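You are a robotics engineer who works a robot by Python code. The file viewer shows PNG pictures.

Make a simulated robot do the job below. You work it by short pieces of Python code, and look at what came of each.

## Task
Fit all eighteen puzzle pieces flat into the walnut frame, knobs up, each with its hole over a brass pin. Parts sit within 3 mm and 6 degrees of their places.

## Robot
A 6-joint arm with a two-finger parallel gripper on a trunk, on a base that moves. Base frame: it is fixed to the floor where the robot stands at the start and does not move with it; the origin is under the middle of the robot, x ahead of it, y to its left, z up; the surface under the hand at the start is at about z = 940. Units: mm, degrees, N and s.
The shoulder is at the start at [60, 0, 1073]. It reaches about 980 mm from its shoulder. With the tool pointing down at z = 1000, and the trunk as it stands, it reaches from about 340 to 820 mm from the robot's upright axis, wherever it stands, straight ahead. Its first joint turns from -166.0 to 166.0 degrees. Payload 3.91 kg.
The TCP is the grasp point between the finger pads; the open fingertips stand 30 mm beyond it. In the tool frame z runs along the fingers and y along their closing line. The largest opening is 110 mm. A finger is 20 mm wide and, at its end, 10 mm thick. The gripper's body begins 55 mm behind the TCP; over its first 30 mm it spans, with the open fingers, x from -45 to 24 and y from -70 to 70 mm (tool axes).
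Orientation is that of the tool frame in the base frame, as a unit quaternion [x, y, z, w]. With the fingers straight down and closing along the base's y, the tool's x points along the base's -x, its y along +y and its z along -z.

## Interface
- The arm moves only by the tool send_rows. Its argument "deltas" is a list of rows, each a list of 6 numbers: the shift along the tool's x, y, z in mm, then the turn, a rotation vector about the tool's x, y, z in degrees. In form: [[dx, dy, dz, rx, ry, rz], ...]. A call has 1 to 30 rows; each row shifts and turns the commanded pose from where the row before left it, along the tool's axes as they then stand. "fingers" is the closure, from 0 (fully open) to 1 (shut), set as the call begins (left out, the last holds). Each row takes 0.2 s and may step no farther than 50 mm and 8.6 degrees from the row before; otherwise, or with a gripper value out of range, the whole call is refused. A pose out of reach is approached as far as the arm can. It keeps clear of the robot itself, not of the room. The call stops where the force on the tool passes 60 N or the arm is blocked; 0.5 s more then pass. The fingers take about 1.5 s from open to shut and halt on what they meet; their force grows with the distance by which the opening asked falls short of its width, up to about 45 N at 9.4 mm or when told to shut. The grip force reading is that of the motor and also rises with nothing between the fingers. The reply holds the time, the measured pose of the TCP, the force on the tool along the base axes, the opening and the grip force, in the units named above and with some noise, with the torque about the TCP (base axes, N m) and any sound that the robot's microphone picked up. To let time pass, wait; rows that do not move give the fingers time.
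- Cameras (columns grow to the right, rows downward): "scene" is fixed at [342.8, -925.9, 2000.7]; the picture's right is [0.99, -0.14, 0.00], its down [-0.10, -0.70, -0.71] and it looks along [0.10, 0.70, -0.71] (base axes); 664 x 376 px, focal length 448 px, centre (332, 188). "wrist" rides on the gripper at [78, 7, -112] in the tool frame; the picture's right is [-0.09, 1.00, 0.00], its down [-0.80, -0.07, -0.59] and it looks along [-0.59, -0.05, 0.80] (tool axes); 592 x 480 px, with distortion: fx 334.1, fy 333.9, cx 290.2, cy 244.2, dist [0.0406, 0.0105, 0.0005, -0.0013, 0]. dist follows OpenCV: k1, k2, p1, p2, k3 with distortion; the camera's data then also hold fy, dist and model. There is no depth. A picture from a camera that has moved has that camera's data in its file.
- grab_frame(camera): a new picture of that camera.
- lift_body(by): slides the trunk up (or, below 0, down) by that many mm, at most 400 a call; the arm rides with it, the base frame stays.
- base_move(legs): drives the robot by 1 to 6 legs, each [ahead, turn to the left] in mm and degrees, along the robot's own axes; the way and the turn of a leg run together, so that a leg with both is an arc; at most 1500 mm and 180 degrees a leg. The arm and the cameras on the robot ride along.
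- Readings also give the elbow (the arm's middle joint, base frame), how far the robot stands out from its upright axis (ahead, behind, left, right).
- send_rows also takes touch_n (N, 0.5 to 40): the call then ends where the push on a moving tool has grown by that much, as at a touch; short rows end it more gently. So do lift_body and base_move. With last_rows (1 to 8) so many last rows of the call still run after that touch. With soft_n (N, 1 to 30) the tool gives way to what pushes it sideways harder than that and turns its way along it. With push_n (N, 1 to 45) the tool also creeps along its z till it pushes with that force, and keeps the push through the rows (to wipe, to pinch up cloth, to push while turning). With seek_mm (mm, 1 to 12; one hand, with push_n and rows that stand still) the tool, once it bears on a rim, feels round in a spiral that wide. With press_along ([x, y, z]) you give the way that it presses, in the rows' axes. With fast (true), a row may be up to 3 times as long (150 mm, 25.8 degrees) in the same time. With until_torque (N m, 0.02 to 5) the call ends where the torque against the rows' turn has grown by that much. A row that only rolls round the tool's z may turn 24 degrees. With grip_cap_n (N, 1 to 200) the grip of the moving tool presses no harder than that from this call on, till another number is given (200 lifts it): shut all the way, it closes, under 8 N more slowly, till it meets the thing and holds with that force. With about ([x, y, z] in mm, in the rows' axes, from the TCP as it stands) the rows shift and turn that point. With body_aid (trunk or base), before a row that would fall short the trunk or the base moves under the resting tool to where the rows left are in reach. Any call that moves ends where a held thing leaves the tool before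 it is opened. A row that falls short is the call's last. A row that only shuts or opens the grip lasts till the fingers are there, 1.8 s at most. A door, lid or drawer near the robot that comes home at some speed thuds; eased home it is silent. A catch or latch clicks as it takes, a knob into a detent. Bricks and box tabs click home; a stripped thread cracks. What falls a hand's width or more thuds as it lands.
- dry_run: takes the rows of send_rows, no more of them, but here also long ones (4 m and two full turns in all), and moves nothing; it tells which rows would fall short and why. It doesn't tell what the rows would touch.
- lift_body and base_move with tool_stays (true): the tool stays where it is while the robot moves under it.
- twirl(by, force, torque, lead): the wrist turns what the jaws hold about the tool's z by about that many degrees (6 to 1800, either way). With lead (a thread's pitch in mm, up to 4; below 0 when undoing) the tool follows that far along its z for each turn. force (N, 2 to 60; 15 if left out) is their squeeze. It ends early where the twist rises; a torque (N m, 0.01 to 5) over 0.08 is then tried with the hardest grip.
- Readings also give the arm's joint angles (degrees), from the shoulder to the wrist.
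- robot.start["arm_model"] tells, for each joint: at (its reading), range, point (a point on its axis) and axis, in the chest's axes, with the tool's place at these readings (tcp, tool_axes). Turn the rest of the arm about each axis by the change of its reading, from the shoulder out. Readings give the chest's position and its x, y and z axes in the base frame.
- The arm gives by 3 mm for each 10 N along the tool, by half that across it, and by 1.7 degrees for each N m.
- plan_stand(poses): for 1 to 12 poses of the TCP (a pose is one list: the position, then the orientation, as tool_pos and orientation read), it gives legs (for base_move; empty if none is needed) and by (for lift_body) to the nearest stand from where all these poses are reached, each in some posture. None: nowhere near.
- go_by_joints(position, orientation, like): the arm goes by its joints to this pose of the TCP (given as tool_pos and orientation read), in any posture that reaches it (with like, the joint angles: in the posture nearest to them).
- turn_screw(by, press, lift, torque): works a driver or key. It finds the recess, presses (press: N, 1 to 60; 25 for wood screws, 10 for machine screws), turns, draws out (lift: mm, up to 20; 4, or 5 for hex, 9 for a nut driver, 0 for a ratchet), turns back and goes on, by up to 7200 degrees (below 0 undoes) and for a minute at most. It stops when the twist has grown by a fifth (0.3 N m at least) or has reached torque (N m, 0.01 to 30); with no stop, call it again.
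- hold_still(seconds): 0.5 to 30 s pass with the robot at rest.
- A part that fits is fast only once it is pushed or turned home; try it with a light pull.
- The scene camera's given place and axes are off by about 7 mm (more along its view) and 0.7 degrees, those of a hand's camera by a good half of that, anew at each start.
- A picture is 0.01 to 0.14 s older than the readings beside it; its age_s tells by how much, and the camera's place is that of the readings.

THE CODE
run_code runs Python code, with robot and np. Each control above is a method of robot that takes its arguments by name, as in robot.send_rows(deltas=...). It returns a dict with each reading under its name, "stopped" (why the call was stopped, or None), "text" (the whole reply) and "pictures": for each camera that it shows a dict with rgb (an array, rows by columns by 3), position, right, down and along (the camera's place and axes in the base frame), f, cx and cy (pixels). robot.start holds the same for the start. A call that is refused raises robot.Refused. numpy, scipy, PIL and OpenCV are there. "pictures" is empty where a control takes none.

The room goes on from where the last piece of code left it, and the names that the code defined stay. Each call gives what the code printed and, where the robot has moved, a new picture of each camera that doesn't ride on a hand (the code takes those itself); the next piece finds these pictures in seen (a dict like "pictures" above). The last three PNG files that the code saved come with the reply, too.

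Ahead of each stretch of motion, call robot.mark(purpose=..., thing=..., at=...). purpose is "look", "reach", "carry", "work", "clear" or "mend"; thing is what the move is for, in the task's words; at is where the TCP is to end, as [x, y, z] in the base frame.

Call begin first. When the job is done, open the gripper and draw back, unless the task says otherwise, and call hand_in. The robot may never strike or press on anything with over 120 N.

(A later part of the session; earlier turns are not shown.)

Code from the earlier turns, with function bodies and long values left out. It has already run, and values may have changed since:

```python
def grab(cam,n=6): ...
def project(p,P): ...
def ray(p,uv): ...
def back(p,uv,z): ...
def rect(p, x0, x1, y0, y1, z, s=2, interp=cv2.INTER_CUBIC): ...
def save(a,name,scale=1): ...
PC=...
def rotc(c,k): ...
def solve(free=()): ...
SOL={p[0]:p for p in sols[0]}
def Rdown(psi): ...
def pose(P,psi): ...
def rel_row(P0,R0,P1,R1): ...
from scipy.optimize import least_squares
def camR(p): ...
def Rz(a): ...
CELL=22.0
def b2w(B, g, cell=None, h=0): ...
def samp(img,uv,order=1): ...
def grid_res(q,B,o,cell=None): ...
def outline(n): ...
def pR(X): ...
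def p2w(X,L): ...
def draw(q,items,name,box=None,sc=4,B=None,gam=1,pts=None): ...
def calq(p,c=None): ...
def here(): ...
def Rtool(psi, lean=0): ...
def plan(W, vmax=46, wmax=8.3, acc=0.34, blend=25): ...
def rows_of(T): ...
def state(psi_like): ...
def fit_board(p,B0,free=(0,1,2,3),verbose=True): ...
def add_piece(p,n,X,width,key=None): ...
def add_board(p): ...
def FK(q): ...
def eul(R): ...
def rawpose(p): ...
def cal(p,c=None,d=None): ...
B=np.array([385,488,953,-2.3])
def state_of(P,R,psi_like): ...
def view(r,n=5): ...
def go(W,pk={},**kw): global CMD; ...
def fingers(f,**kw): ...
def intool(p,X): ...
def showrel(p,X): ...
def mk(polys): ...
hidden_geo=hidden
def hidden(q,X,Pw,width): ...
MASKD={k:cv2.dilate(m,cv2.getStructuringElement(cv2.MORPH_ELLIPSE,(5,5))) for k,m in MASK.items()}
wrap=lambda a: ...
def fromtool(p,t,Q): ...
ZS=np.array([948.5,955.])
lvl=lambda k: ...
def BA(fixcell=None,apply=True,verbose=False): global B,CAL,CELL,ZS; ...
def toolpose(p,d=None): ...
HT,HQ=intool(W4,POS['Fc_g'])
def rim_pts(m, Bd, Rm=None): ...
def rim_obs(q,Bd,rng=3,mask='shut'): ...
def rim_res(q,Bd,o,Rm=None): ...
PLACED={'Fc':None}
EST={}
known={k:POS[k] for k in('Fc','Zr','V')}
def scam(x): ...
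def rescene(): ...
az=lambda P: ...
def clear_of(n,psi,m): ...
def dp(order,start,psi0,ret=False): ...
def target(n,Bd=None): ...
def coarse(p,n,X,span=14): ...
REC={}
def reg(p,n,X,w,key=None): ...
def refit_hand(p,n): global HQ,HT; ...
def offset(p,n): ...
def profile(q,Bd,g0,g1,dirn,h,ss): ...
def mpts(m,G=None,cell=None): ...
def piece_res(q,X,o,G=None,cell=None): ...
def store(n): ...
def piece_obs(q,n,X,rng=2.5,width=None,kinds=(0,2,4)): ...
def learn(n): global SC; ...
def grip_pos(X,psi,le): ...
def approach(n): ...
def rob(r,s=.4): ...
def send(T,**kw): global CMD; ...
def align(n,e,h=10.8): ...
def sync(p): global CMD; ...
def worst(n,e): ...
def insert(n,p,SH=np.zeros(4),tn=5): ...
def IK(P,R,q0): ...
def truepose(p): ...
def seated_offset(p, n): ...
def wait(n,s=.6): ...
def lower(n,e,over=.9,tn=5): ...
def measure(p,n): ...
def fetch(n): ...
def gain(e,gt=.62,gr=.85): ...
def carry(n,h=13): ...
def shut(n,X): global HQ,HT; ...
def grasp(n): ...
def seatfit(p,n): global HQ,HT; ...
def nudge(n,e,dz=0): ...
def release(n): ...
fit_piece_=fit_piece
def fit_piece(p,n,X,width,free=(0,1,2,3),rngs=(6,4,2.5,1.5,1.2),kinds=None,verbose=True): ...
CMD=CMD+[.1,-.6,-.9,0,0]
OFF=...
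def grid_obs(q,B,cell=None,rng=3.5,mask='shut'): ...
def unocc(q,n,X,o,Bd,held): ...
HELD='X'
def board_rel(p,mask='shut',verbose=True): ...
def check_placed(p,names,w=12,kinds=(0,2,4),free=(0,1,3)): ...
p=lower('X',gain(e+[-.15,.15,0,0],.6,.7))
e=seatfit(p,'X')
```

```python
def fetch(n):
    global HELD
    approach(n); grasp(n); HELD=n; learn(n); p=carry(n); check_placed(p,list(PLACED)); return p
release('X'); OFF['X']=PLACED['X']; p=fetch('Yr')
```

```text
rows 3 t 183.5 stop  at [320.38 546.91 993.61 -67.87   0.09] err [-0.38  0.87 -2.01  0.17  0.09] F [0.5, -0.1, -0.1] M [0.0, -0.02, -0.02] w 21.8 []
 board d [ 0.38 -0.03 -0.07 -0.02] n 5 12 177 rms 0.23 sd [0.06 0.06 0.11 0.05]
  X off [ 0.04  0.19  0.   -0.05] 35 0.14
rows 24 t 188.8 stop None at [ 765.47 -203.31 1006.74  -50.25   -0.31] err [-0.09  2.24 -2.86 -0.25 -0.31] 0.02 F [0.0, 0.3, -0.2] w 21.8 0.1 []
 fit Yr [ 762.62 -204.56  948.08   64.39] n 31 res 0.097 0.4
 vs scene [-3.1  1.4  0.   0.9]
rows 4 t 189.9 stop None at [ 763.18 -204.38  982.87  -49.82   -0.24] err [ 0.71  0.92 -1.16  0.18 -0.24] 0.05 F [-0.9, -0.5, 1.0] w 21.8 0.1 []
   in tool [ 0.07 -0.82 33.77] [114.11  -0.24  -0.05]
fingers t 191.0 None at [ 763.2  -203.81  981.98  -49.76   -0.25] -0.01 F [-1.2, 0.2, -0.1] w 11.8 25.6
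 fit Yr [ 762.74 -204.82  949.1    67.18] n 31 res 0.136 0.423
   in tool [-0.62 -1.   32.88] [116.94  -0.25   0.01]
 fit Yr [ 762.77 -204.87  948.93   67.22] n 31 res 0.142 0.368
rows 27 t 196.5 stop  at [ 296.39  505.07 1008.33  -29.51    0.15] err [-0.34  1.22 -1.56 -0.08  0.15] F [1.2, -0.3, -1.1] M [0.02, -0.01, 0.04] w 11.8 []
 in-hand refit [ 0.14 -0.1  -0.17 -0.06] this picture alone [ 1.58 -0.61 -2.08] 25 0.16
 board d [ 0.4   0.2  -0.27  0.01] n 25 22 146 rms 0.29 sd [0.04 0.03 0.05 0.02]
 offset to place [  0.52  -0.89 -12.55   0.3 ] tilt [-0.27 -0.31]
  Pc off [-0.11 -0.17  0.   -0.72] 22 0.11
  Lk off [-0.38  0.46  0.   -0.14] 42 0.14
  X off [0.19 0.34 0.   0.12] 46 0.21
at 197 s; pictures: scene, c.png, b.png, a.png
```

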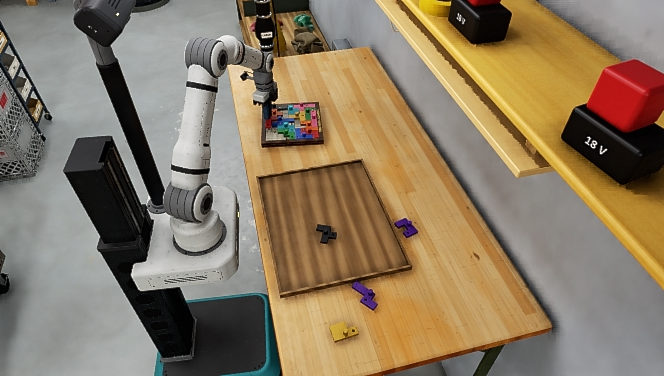

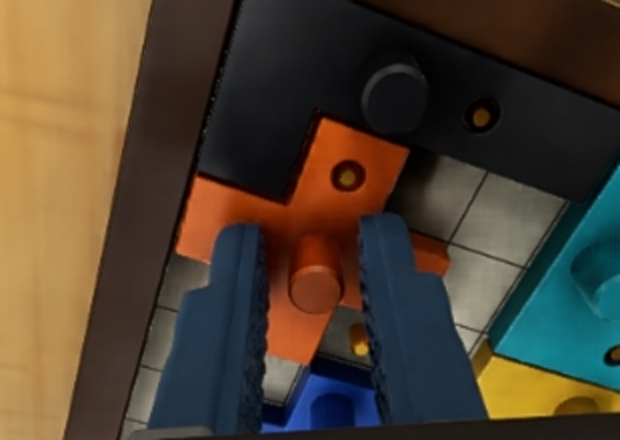

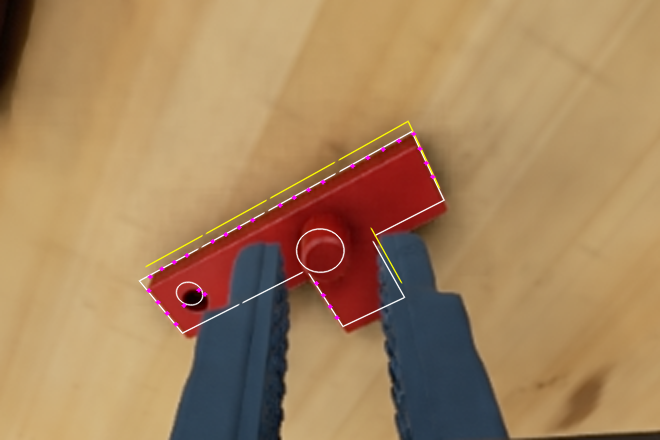

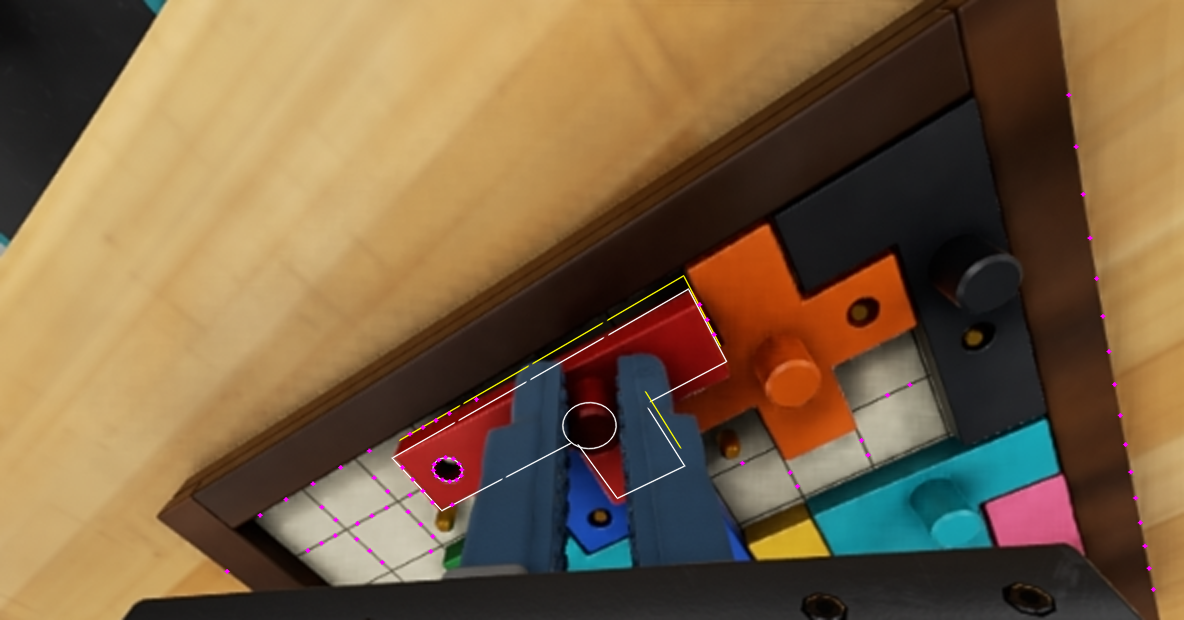

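```python
n='Yr'; g=REC[n]['grip']; P,R=toolpose(g)
X=np.r_[P+R.apply([-3.4,0,32.88]),64.0]; X[2]=ZS[0]
X,o=fit_piece(g,n,X,12,free=(0,1,3),rngs=(3,2,1.5),kinds=(0,1,2)); showrel(g,X); fit_piece(g,n,X,12,rngs=(1.5,),kinds=(0,1,2))
REC[n].update(Xg=X,og=o); HT,HQ=intool(g,X)
a=draw(calq(g),[(n,X)],None,box=[170,400,120,270],sc=5,pts=o[:,5:7],gam=.7)
o=refit_hand(p,n); e=offset(p,n)
b=draw(calq(p),[(n,fromtool(p,HT,HQ))],None,box=[170,400,120,270],sc=5,pts=o[:,5:7],gam=.7); save(np.vstack([a,b]),'a.png')
```

```text
fit Yr [ 764.95 -205.85  949.1    64.25] n 39 res 0.156 0.313
   in tool [-2.83  0.02 32.87] [114.01  -0.25   0.01]
 fit Yr [ 765.16 -206.48  948.     64.28] n 39 res 0.07 0.172
 in-hand refit [ 0.06 -0.2  -0.4   0.02] this picture alone [-0.01  0.06  0.  ] 39 0.09
 board d [ 0.4   0.2  -0.27  0.01] n 25 22 145 rms 0.29 sd [0.04 0.03 0.05 0.02]
 offset to place [ -1.86  -0.58 -12.33   3.16] tilt [-0.27 -0.31]
at 197 s; pictures: a.png
```

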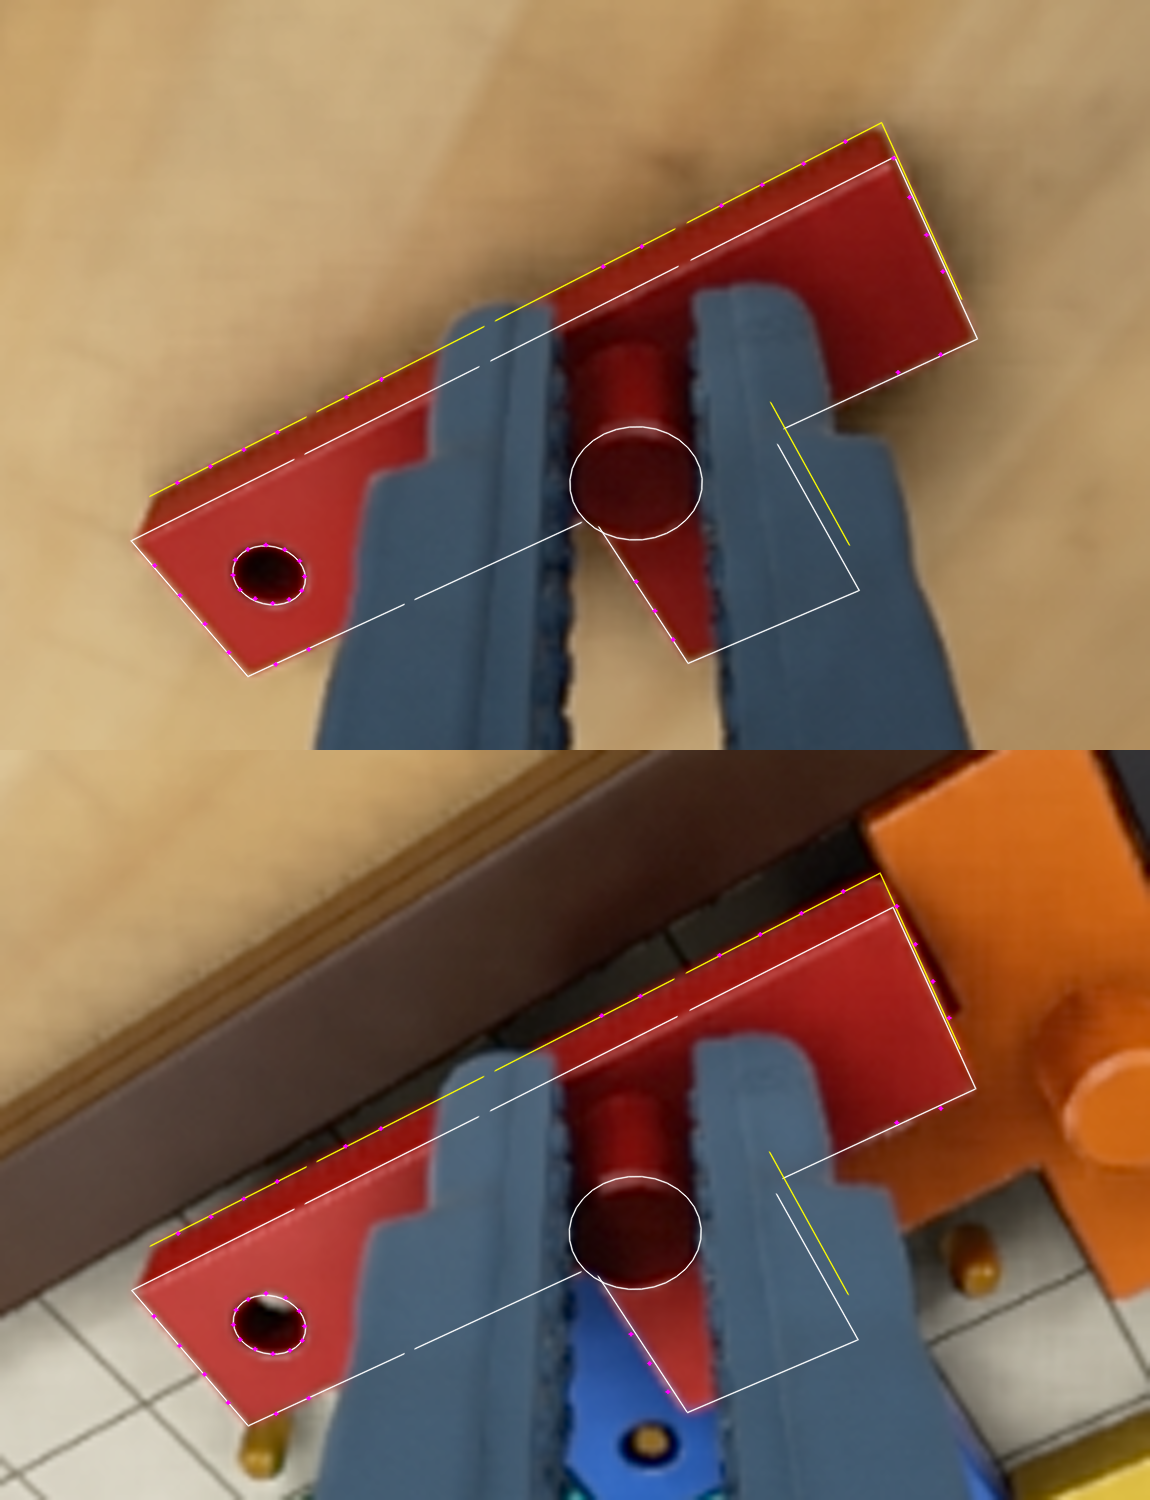

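```python
known['Yr']=REC['Yr']['Xg']; SC=rescene().x
d=np.array([-1.95,-.3,-.6,3.08,0]); p=send([CMD+d*.6,CMD+d,CMD+d]); e=offset(p,'Yr')
if worst('Yr',e)<1.2:
    p=lower('Yr',gain(e,.5,.5)); e=seatfit(p,'Yr')
```

```text
rows 3 t 197.4 stop  at [ 294.22  503.68 1007.08  -26.29    0.12] err [-0.56  0.13 -2.2   0.06  0.12] F [-0.6, -0.1, -0.6] M [-0.03, -0.02, 0.0] w 11.8 []
 board d [-0.09  0.02 -0.55 -0.02] n 27 19 145 rms 0.29 sd [0.04 0.03 0.05 0.02]
 offset to place [ -0.25   0.51 -11.37  -0.09] tilt [-0.23 -0.3 ]
 radial/tangential 0.36 0.44
rows 6 t 199.1 stop  at [294.11 502.88 996.06 -26.31   0.07] err [-0.55 -0.93 -0.97  0.12  0.07] F [0.5, 2.0, 0.1] M [0.08, -0.02, 0.0] w 11.8 []
 board d [ 0.04 -0.47 -0.2  -0.01] n 22 19 123 rms 0.3 sd [0.04 0.03 0.04 0.02]
 offset to place [-0.03  0.71  0.01 -0.07] tilt [-0.06 -0.33]
 moved in hand [-0.    0.05 -0.04] 39
 seat fit e [-0.02  0.67  0.01 -0.04] worst 0.67 39 0.17
at 199 s; pictures: scene, b.png
```

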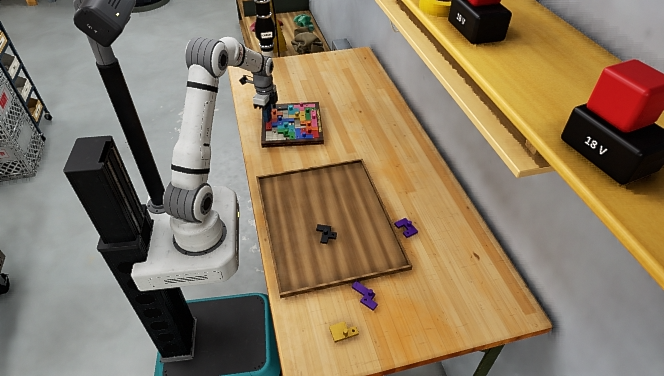

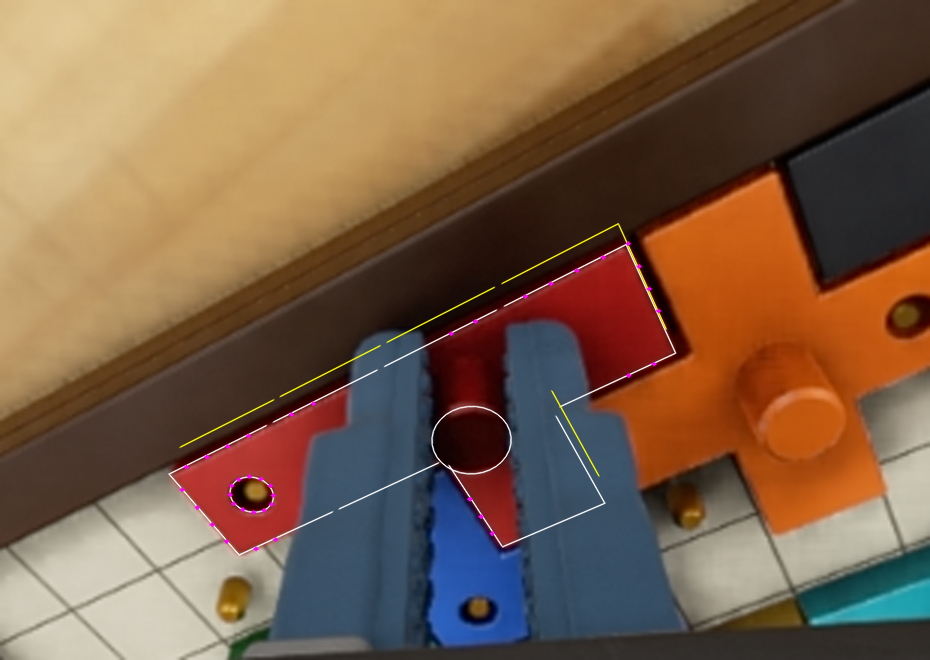

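```python
p=nudge('Yr',np.array([0,.8,0,0]),-.1)
```

```text
rows 3 t 199.9 stop  at [293.56 504.35 996.41 -26.3    0.08] err [-1.1  -0.26 -0.51  0.12  0.08] F [0.9, -0.6, 0.2] M [0.04, 0.0, 0.0] w 11.8 []
 board d [-0.08 -0.04  0.05 -0.02] n 22 18 114 rms 0.3 sd [0.04 0.03 0.05 0.02]
 seat fit e [ 0.43 -0.1  -0.09 -0.14] worst 0.49 39 0.11
at 200 s; pictures: scene, b.png
```

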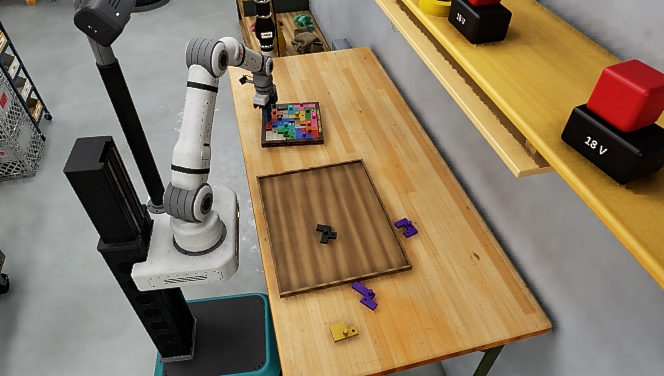

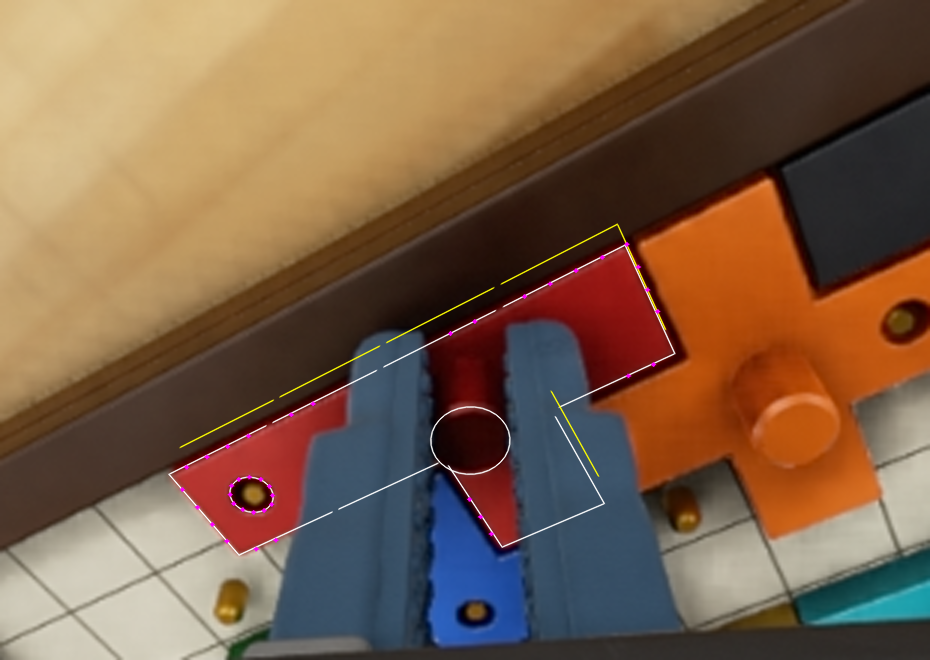

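```python
def measure(p,n):
    X0=coarse(p,n,EST[n]); q=calq(p); best=(-1,None); u=Rz(CMD[3])[:,0]
    for Y in [X0+np.r_[u*s,0] for s in(0,-2,2,3.5)]+[EST[n]]:
        X,o=fit_piece(p,n,Y,22,free=(0,1,3),rngs=(3,2,1.5),kinds=(0,1,2,4),verbose=False)
        r=((project(q,p2w(X,mpts(o[:,:5])))-o[:,5:7])*o[:,7:9]).sum(1); s=(np.exp(-r**2/.6)*np.minimum(1,o[:,9]/14)).sum()
        if s>best[0]: best=(s,X,o)
    s,X,o=best; X2,o2=fit_piece(p,n,X,22,rngs=(1.5,),kinds=(0,1,2,4))
    print(' vs scene',(X-EST[n]).round(1),'score',round(s,1)); REC[n]=dict(hover=p,X=X)
    draw(calq(p),[(n,X)],'b.png',box=[130,460,60,280],sc=3,pts=o[:,5:7],gam=.75)
release('Yr'); OFF['Yr']=PLACED['Yr']; CMD=CMD+[-.5,.2,-1,0,0]; p=approach('Np')
```

```text
fingers t 200.6 None at [293.61 504.05 994.92 -26.3    0.03] -0.08 F [0.3, 0.2, 1.0] w 21.9 0.1
 board d [-0.04 -0.36 -0.15 -0.02] n 22 18 108 rms 0.32 sd [0.04 0.03 0.04 0.02]
  Yr off [-0.44  0.29  0.   -0.03] 31 0.17
rows 23 t 205.8 stop None at [ 543.19 -301.29 1009.04    4.91   -0.18] err [ 2.12  0.38 -0.56 -0.09 -0.18] -0.03 F [0.8, 0.2, 0.1] w 21.9 0.0 []
 fit Np [ 541.48 -302.64  948.22  -45.8 ] n 65 res 0.153 0.199
 vs scene [ 0.1 -0.9  0.  -0.1] score 56.7
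at 206 s; pictures: scene, c.png, b.png
```

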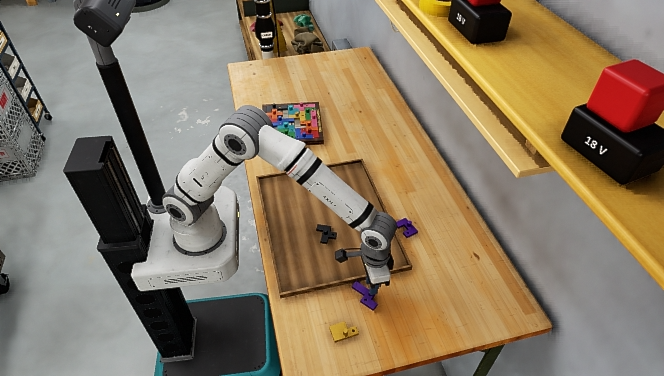

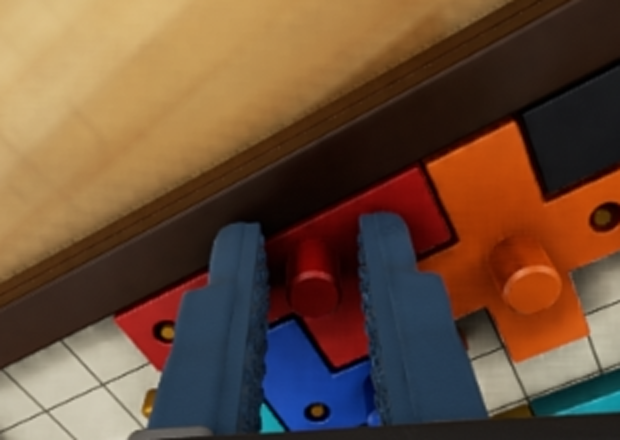

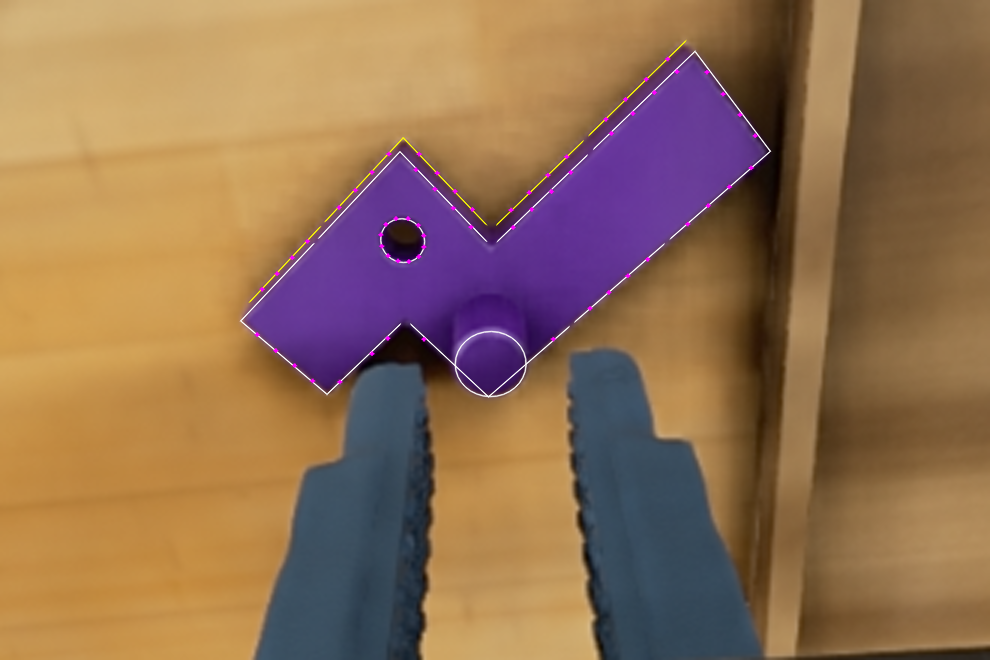

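```python
def fit_piece(p,n,X,width,free=(0,1,2,3),rngs=(6,4,2.5,1.5,1.2),kinds=None,verbose=True):
    return fit_piece_(p,n,X,width,free,rngs,kinds or (0,1,2,4),verbose)
def bring(n):
    global HELD
    grasp(n); HELD=n; learn(n); draw(calq(REC[n]['grip']),[(n,REC[n]['Xg'])],'b.png',sc=4,pts=REC[n]['og'][:,5:7],gam=.7)
    assert abs(HT[1])<.45
    p=carry(n); check_placed(p,list(PLACED)); return p
p=bring('Np')
```

```text
rows 4 t 207.2 stop None at [ 541.46 -302.87  983.29    4.91   -0.24] err [ 1.37 -0.11  0.41 -0.09 -0.24] -0.09 F [-0.3, -0.7, 0.4] w 21.9 0.1 []
   in tool [ 0.32  0.68 34.19] [-50.78  -0.24   0.09]
fingers t 208.4 None at [ 540.92 -303.06  983.47    4.88   -0.11] -0.06 F [0.5, 0.2, 0.8] w 11.8 26.6
 fit Np [ 540.37 -303.24  949.1   -46.35] n 69 res 0.108 0.246
   in tool [ 0.5  -0.1  34.37] [-51.23  -0.11   0.06]
 fit Np [ 540.53 -303.27  948.69  -46.39] n 69 res 0.121 0.204
rows 26 t 213.8 stop  at [ 293.83  436.49 1011.32  138.95   -0.17] err [ 0.21 -0.17 -0.06  0.21 -0.17] F [0.7, 0.4, -1.0] M [0.0, 0.0, 0.01] w 11.8 []
 in-hand refit [-0.06  0.06  0.16  0.04] this picture alone [ 0.09  0.13 -0.04] 46 0.31
 board d [-0.06  0.55 -0.08  0.02] n 32 9 240 rms 0.3 sd [0.02 0.03 0.05 0.02]
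 offset to place [ -0.34   0.84 -14.18  -0.08] tilt [-0.07 -0.02]
  Fc off [-0.3   0.07  0.   -0.03] 53 0.14
  Nb off [-0.14 -0.09  0.    0.1 ] 49 0.22
  W off [-0.62  0.53  0.   -0.09] 25 0.25
  Lk off [-0.91  1.2   0.   -1.42] 27 0.26
  X off [-0.28  0.48  0.    0.36] 30 0.16
  Yr off [-0.45  0.39  0.    0.06] 25 0.09
at 214 s; pictures: scene, b.png, a.png
```

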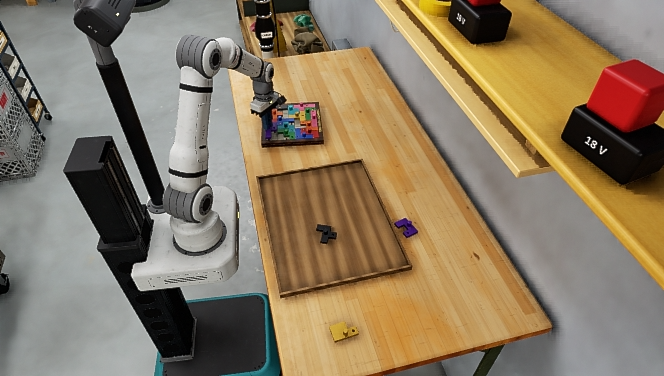

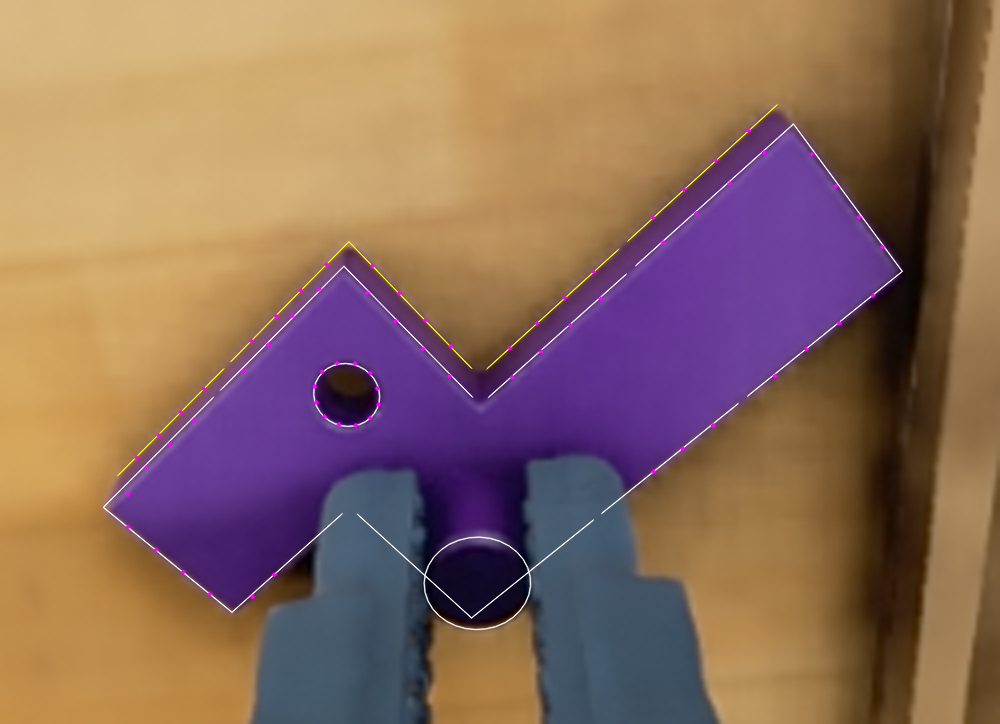

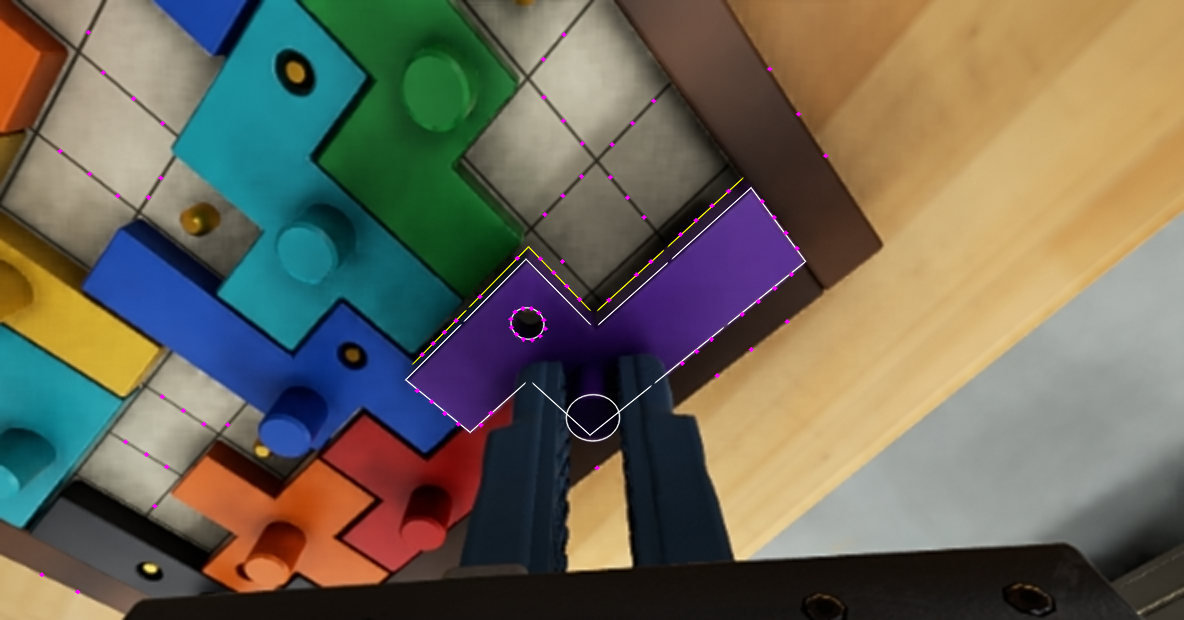

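```python
p=lower('Np',gain(p['e'],.6,.65)+[-.2,0,0,0]); e=seatfit(p,'Np')
```

```text
radial/tangential 0.58 0.69
rows 6 t 215.3 stop  at [294.   437.17 997.2  138.93  -0.18] err [ 0.76 -0.02  0.9   0.25 -0.18] F [-0.9, -0.6, 2.8] M [-0.06, 0.05, 0.0] w 11.8 []
 board d [ 0.35  0.24  0.04 -0.  ] n 29 8 218 rms 0.29 sd [0.02 0.03 0.04 0.02]
 offset to place [-0.12 -0.12  0.06 -0.08] tilt [-0.07 -0.03]
 moved in hand [-0.22  0.11  0.01] 49
 seat fit e [ 0.09 -0.22  0.06 -0.08] worst 0.27 49 0.06
at 215 s; pictures: scene, b.png
```

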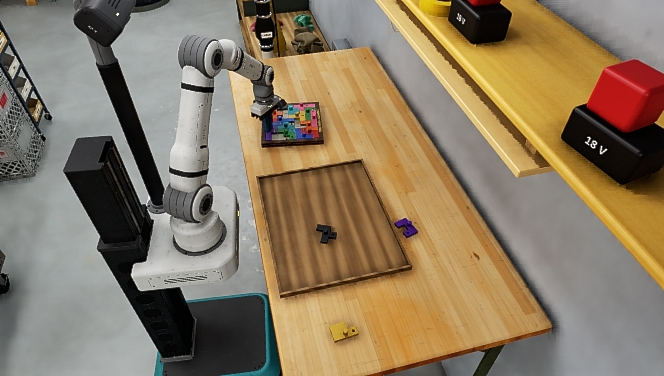

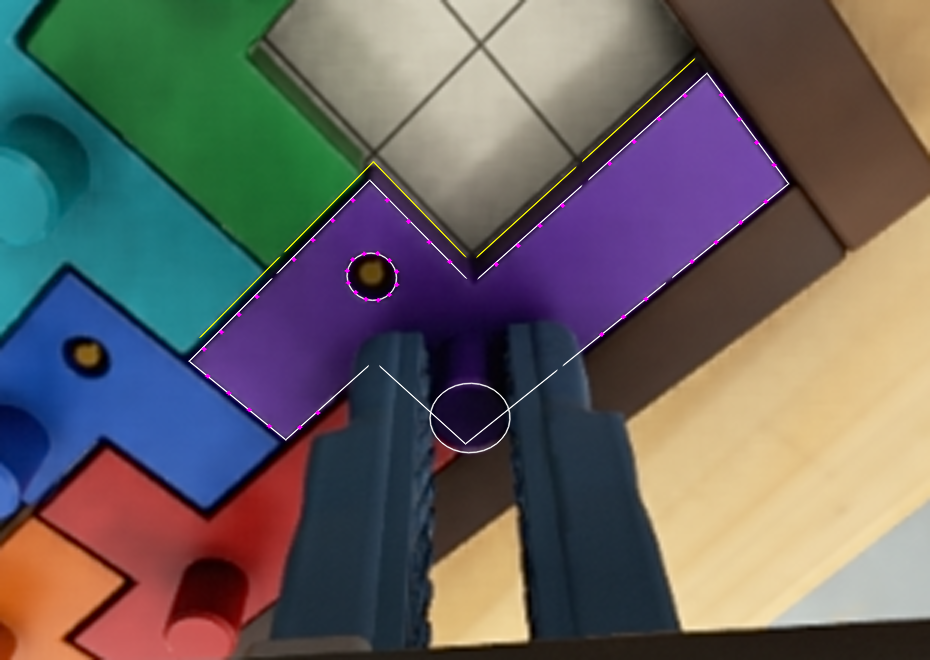

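```python
release('Np'); OFF['Np']=PLACED['Np']; OFF['W']=[-.45,.52,0,.3]; p=approach('Fk')
```

```text
fingers t 216.1 None at [294.12 436.78 995.96 138.92  -0.18] 0.06 F [0.1, 0.0, -0.6] w 22.1 0.1
 board d [ 0.41 -0.2  -0.12 -0.02] n 29 8 216 rms 0.3 sd [0.02 0.03 0.04 0.02]
  Np off [-0.02  0.28  0.   -0.04] 44 0.06
rows 16 t 219.7 stop None at [ 447.89  -81.06 1015.57  134.9     0.32] err [-0.02  0.73  0.41 -0.1   0.32] -0.11 F [-0.3, -0.3, -0.1] w 22.1 0.0 []
 fit Fk [447.33 -80.79 954.09 -18.31] n 59 res 0.168 0.229
 vs scene [-0.4  0.8  0.  -0.2] score 38.5
at 220 s; pictures: scene, c.png, b.png
```

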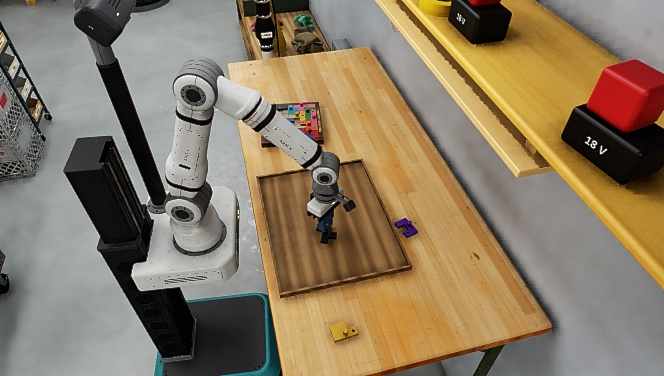

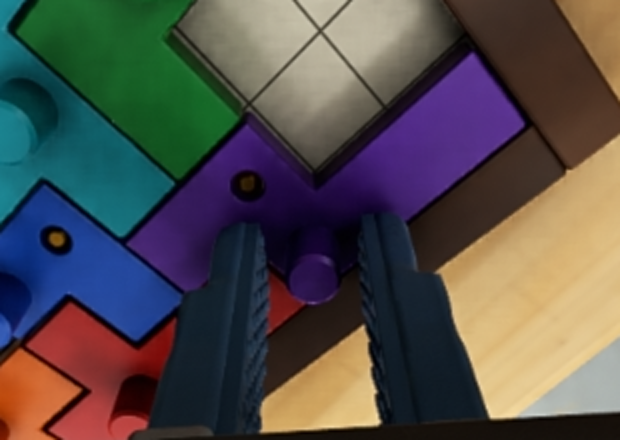

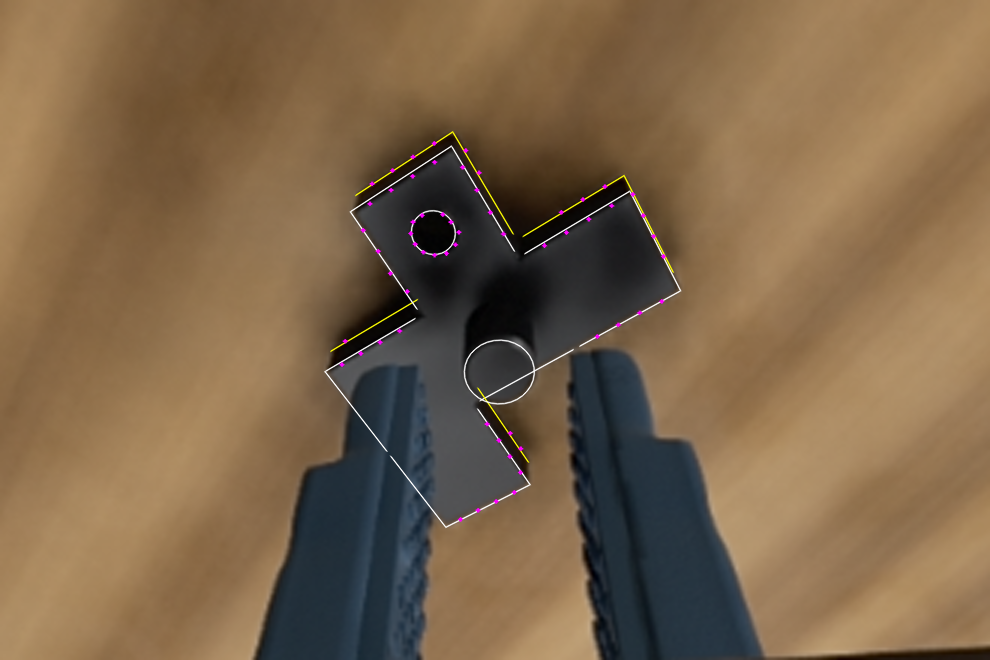

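```python
view.__defaults__=(10,)
piece_obs_=piece_obs
def piece_obs(q,n,X,rng=2.5,width=None,kinds=(0,2,4)):
    if n=='Fk': q=dict(q,rgb=255*(np.clip(q['rgb']+4,0,255)/255)**.7*1.4)
    return piece_obs_(q,n,X,rng,width,kinds)
p=bring('Fk')
draw(calq(p),[('Fk',fromtool(p,HT,HQ))],'c.png',sc=5,pts=REC['Fk']['oh'][:,5:7],gam=.55);
```

```text
rows 4 t 220.9 stop None at [447.76 -79.76 986.72 134.95   0.17] err [ 0.26  1.59 -1.23 -0.05  0.17] -0.03 F [0.9, 0.3, -0.6] w 22.1 0.1 []
   in tool [ 1.14  0.95 32.06] [-153.4     0.17    0.03]
fingers t 222.0 None at [448.26 -79.85 986.65 134.89   0.07] -0.11 F [0.0, -0.2, 0.0] w 11.8 26.6
 fit Fk [449.05 -80.36 954.66 -18.12] n 55 res 0.259 0.343
   in tool [ 0.96 -0.13 31.99] [-153.      0.07    0.11]
 fit Fk [449.03 -80.33 954.55 -18.13] n 54 res 0.271 0.338
rows 28 t 228.0 stop  at [ 406.39  475.39 1009.2   -29.45   -0.06] err [-0.85 -0.32  0.2   0.04 -0.06] F [0.5, 0.0, -1.2] M [-0.02, 0.02, -0.02] w 11.8 []
 in-hand refit [ 0.02 -0.14  0.18  0.08] this picture alone [-0.05 -0.13  0.22] 40 0.17
 board d [-0.13 -0.46 -0.06 -0.04] n 17 16 420 rms 0.24 sd [0.02 0.03 0.05 0.02]
 offset to place [  0.77  -0.35 -14.44  -0.01] tilt [0.25 0.01]
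  Fc off [-0.21 -0.05  0.   -0.07] 43 0.13
  Lg off [ 0.53 -0.33  0.    0.87] 48 0.36
  I off [-0.17  0.42  0.   -0.08] 28 0.15
  Nb off [-0.23 -0.06  0.    0.26] 41 0.27
  V off [ 0.02 -0.55  0.   -0.32] 37 0.14
  Yp off [-0.26  0.32  0.   -0.16] 54 0.21
  W off [-0.13  0.56  0.    0.18] 49 0.12
  T off [0.35 0.18 0.   0.09] 47 0.09
  Pc off [-0.11 -0.09  0.   -0.3 ] 34 0.12
  Np off [-0.02  0.17  0.   -0.12] 27 0.15
at 228 s; pictures: scene, b.png, a.png, c.png
```

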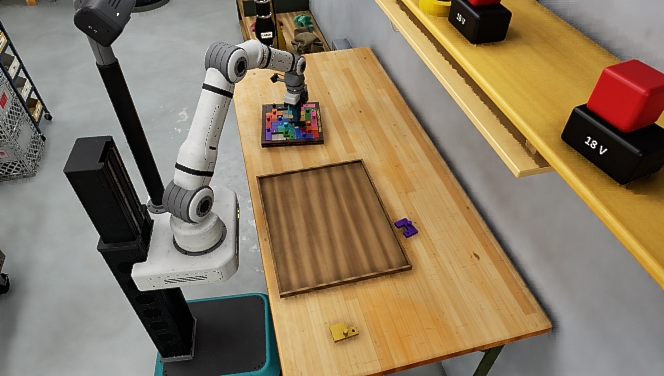

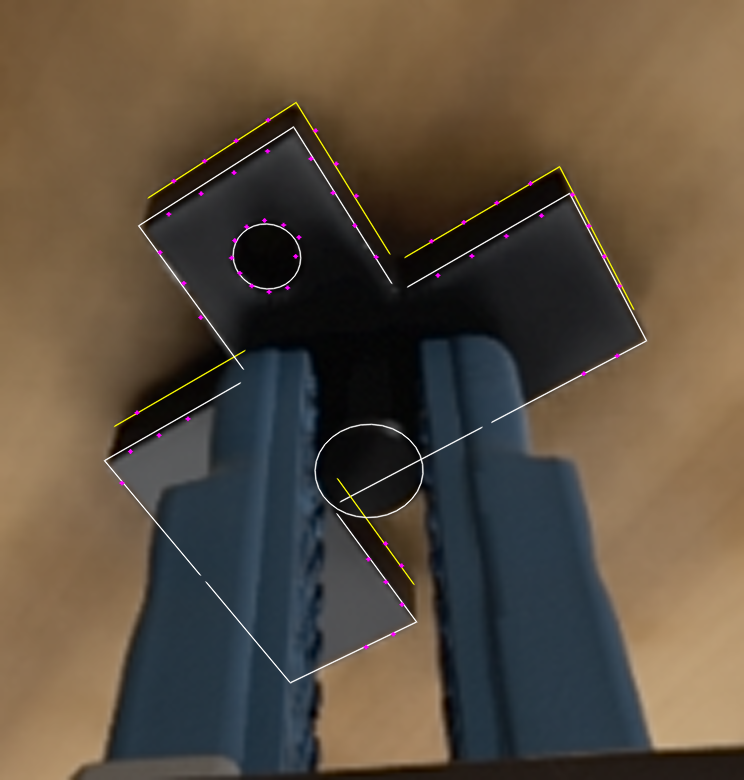

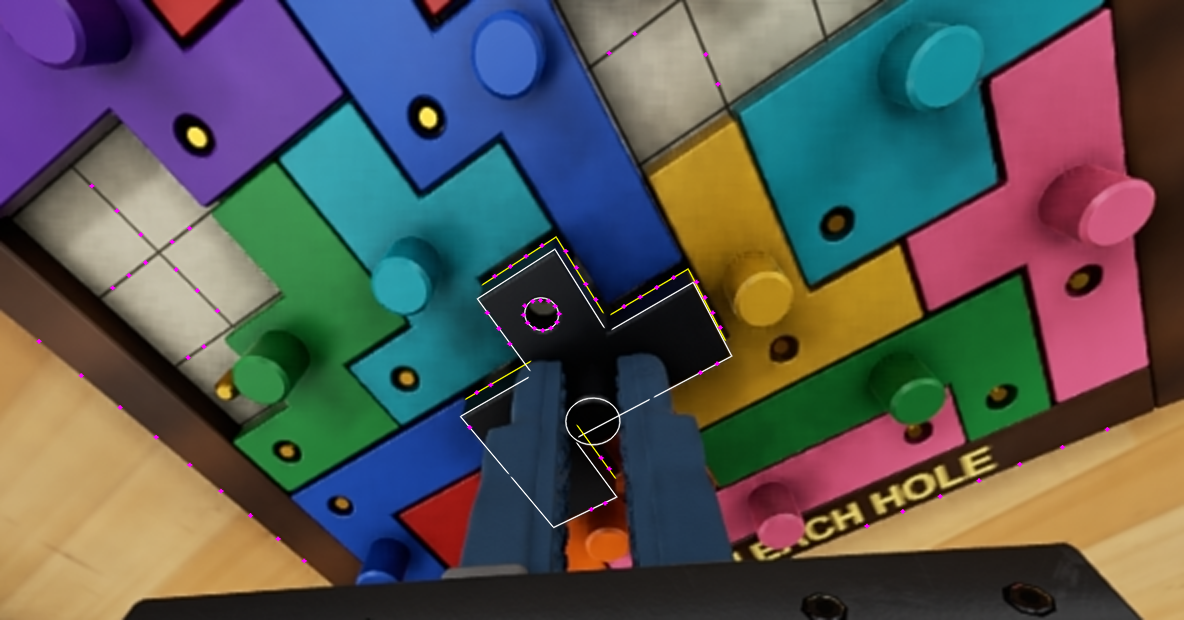

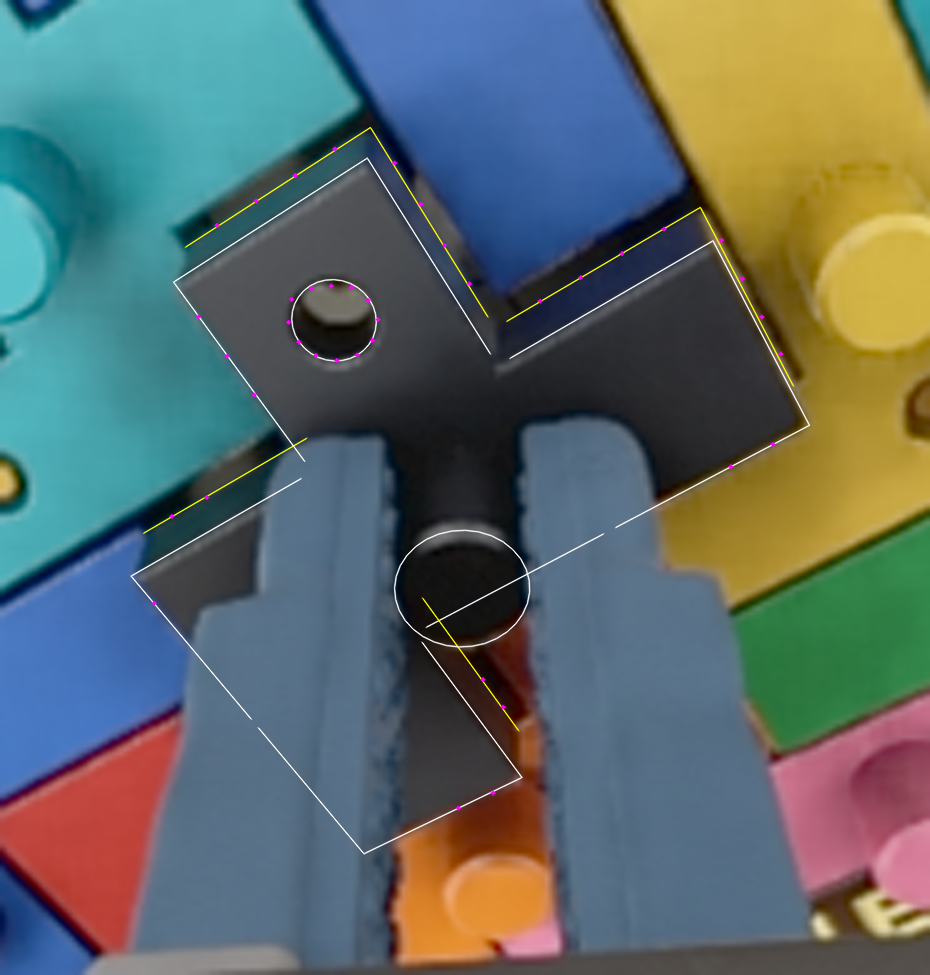

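```python
p=lower('Fk',gain(p['e'],.55,.65)+[0,.1,0,0]); e=seatfit(p,'Fk')
```

```text
radial/tangential 0.17 -0.82
rows 6 t 229.6 stop  at [408.05 475.11 995.24 -29.39  -0.31] err [ 0.38 -0.53  1.58  0.1  -0.31] F [-3.0, -0.1, -0.1] M [0.01, 0.14, 0.05] w 11.8 []
 board d [ 0.08 -0.19 -0.06 -0.01] n 17 12 394 rms 0.23 sd [0.02 0.03 0.04 0.01]
 offset to place [-0.54  0.18 -0.49 -0.03] tilt [0.32 0.26]
 moved in hand [-0.12 -0.17  0.15] 41
 seat fit e [-0.55  0.39 -0.49 -0.23] worst 0.75 42 0.15
at 230 s; pictures: scene, b.png
```

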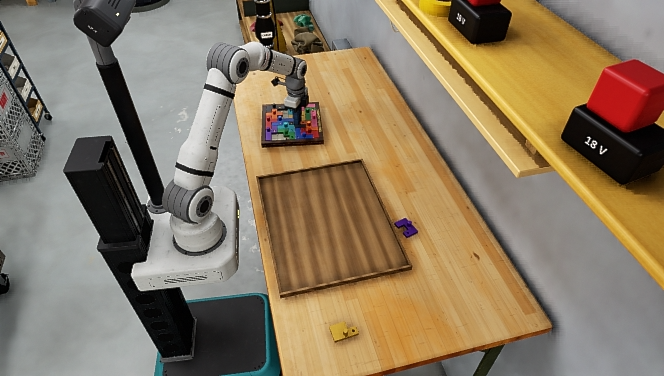

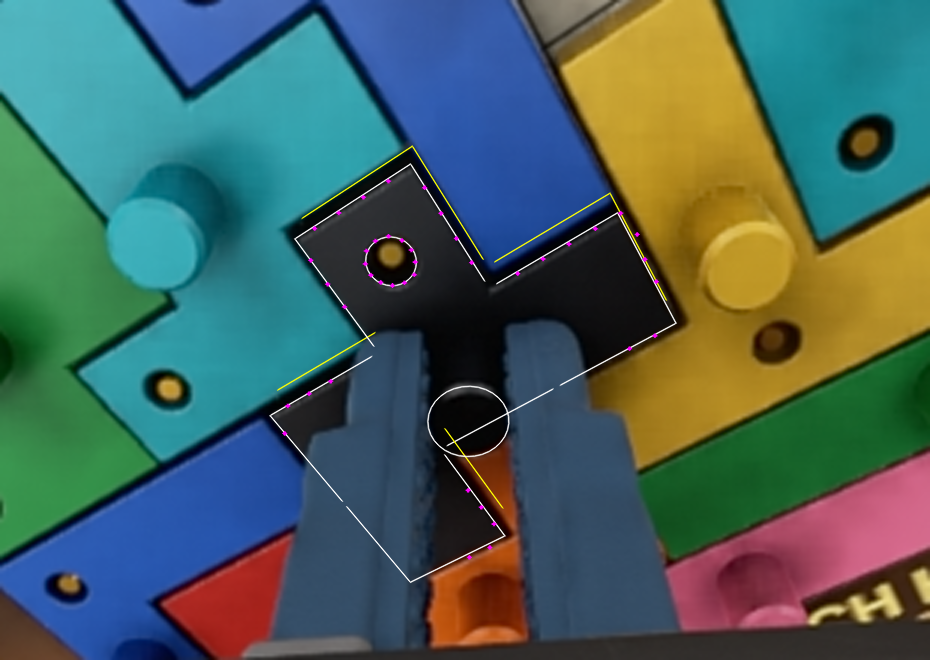

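```python
release('Fk'); OFF['Fk']=PLACED['Fk']; p=approach('Py')
```

```text
rows 3 t 230.6 stop  at [407.78 474.34 994.77 -29.42   0.2 ] err [ 0.55 -1.27  1.11  0.08  0.2 ] F [0.0, 0.7, 0.1] M [0.01, -0.02, 0.01] w 21.7 []
 board d [-0.1  -0.05 -0.22 -0.03] n 16 12 399 rms 0.25 sd [0.03 0.03 0.04 0.02]
  Fk off [ 0.21 -0.24  0.   -0.08] 36 0.11
rows 24 t 235.9 stop None at [ 455.98 -407.15 1007.48    9.72   -0.15] err [-0.39 -1.04 -2.12 -0.28 -0.15] 0.16 F [-0.2, -0.3, 0.5] w 21.7 0.0 []
 fit Py [ 456.35 -406.2   949.2    11.65] n 51 res 0.17 0.296
 vs scene [ 0.  -0.1  0.  -0.6] score 40.3
at 236 s; pictures: scene, c.png, b.png
```

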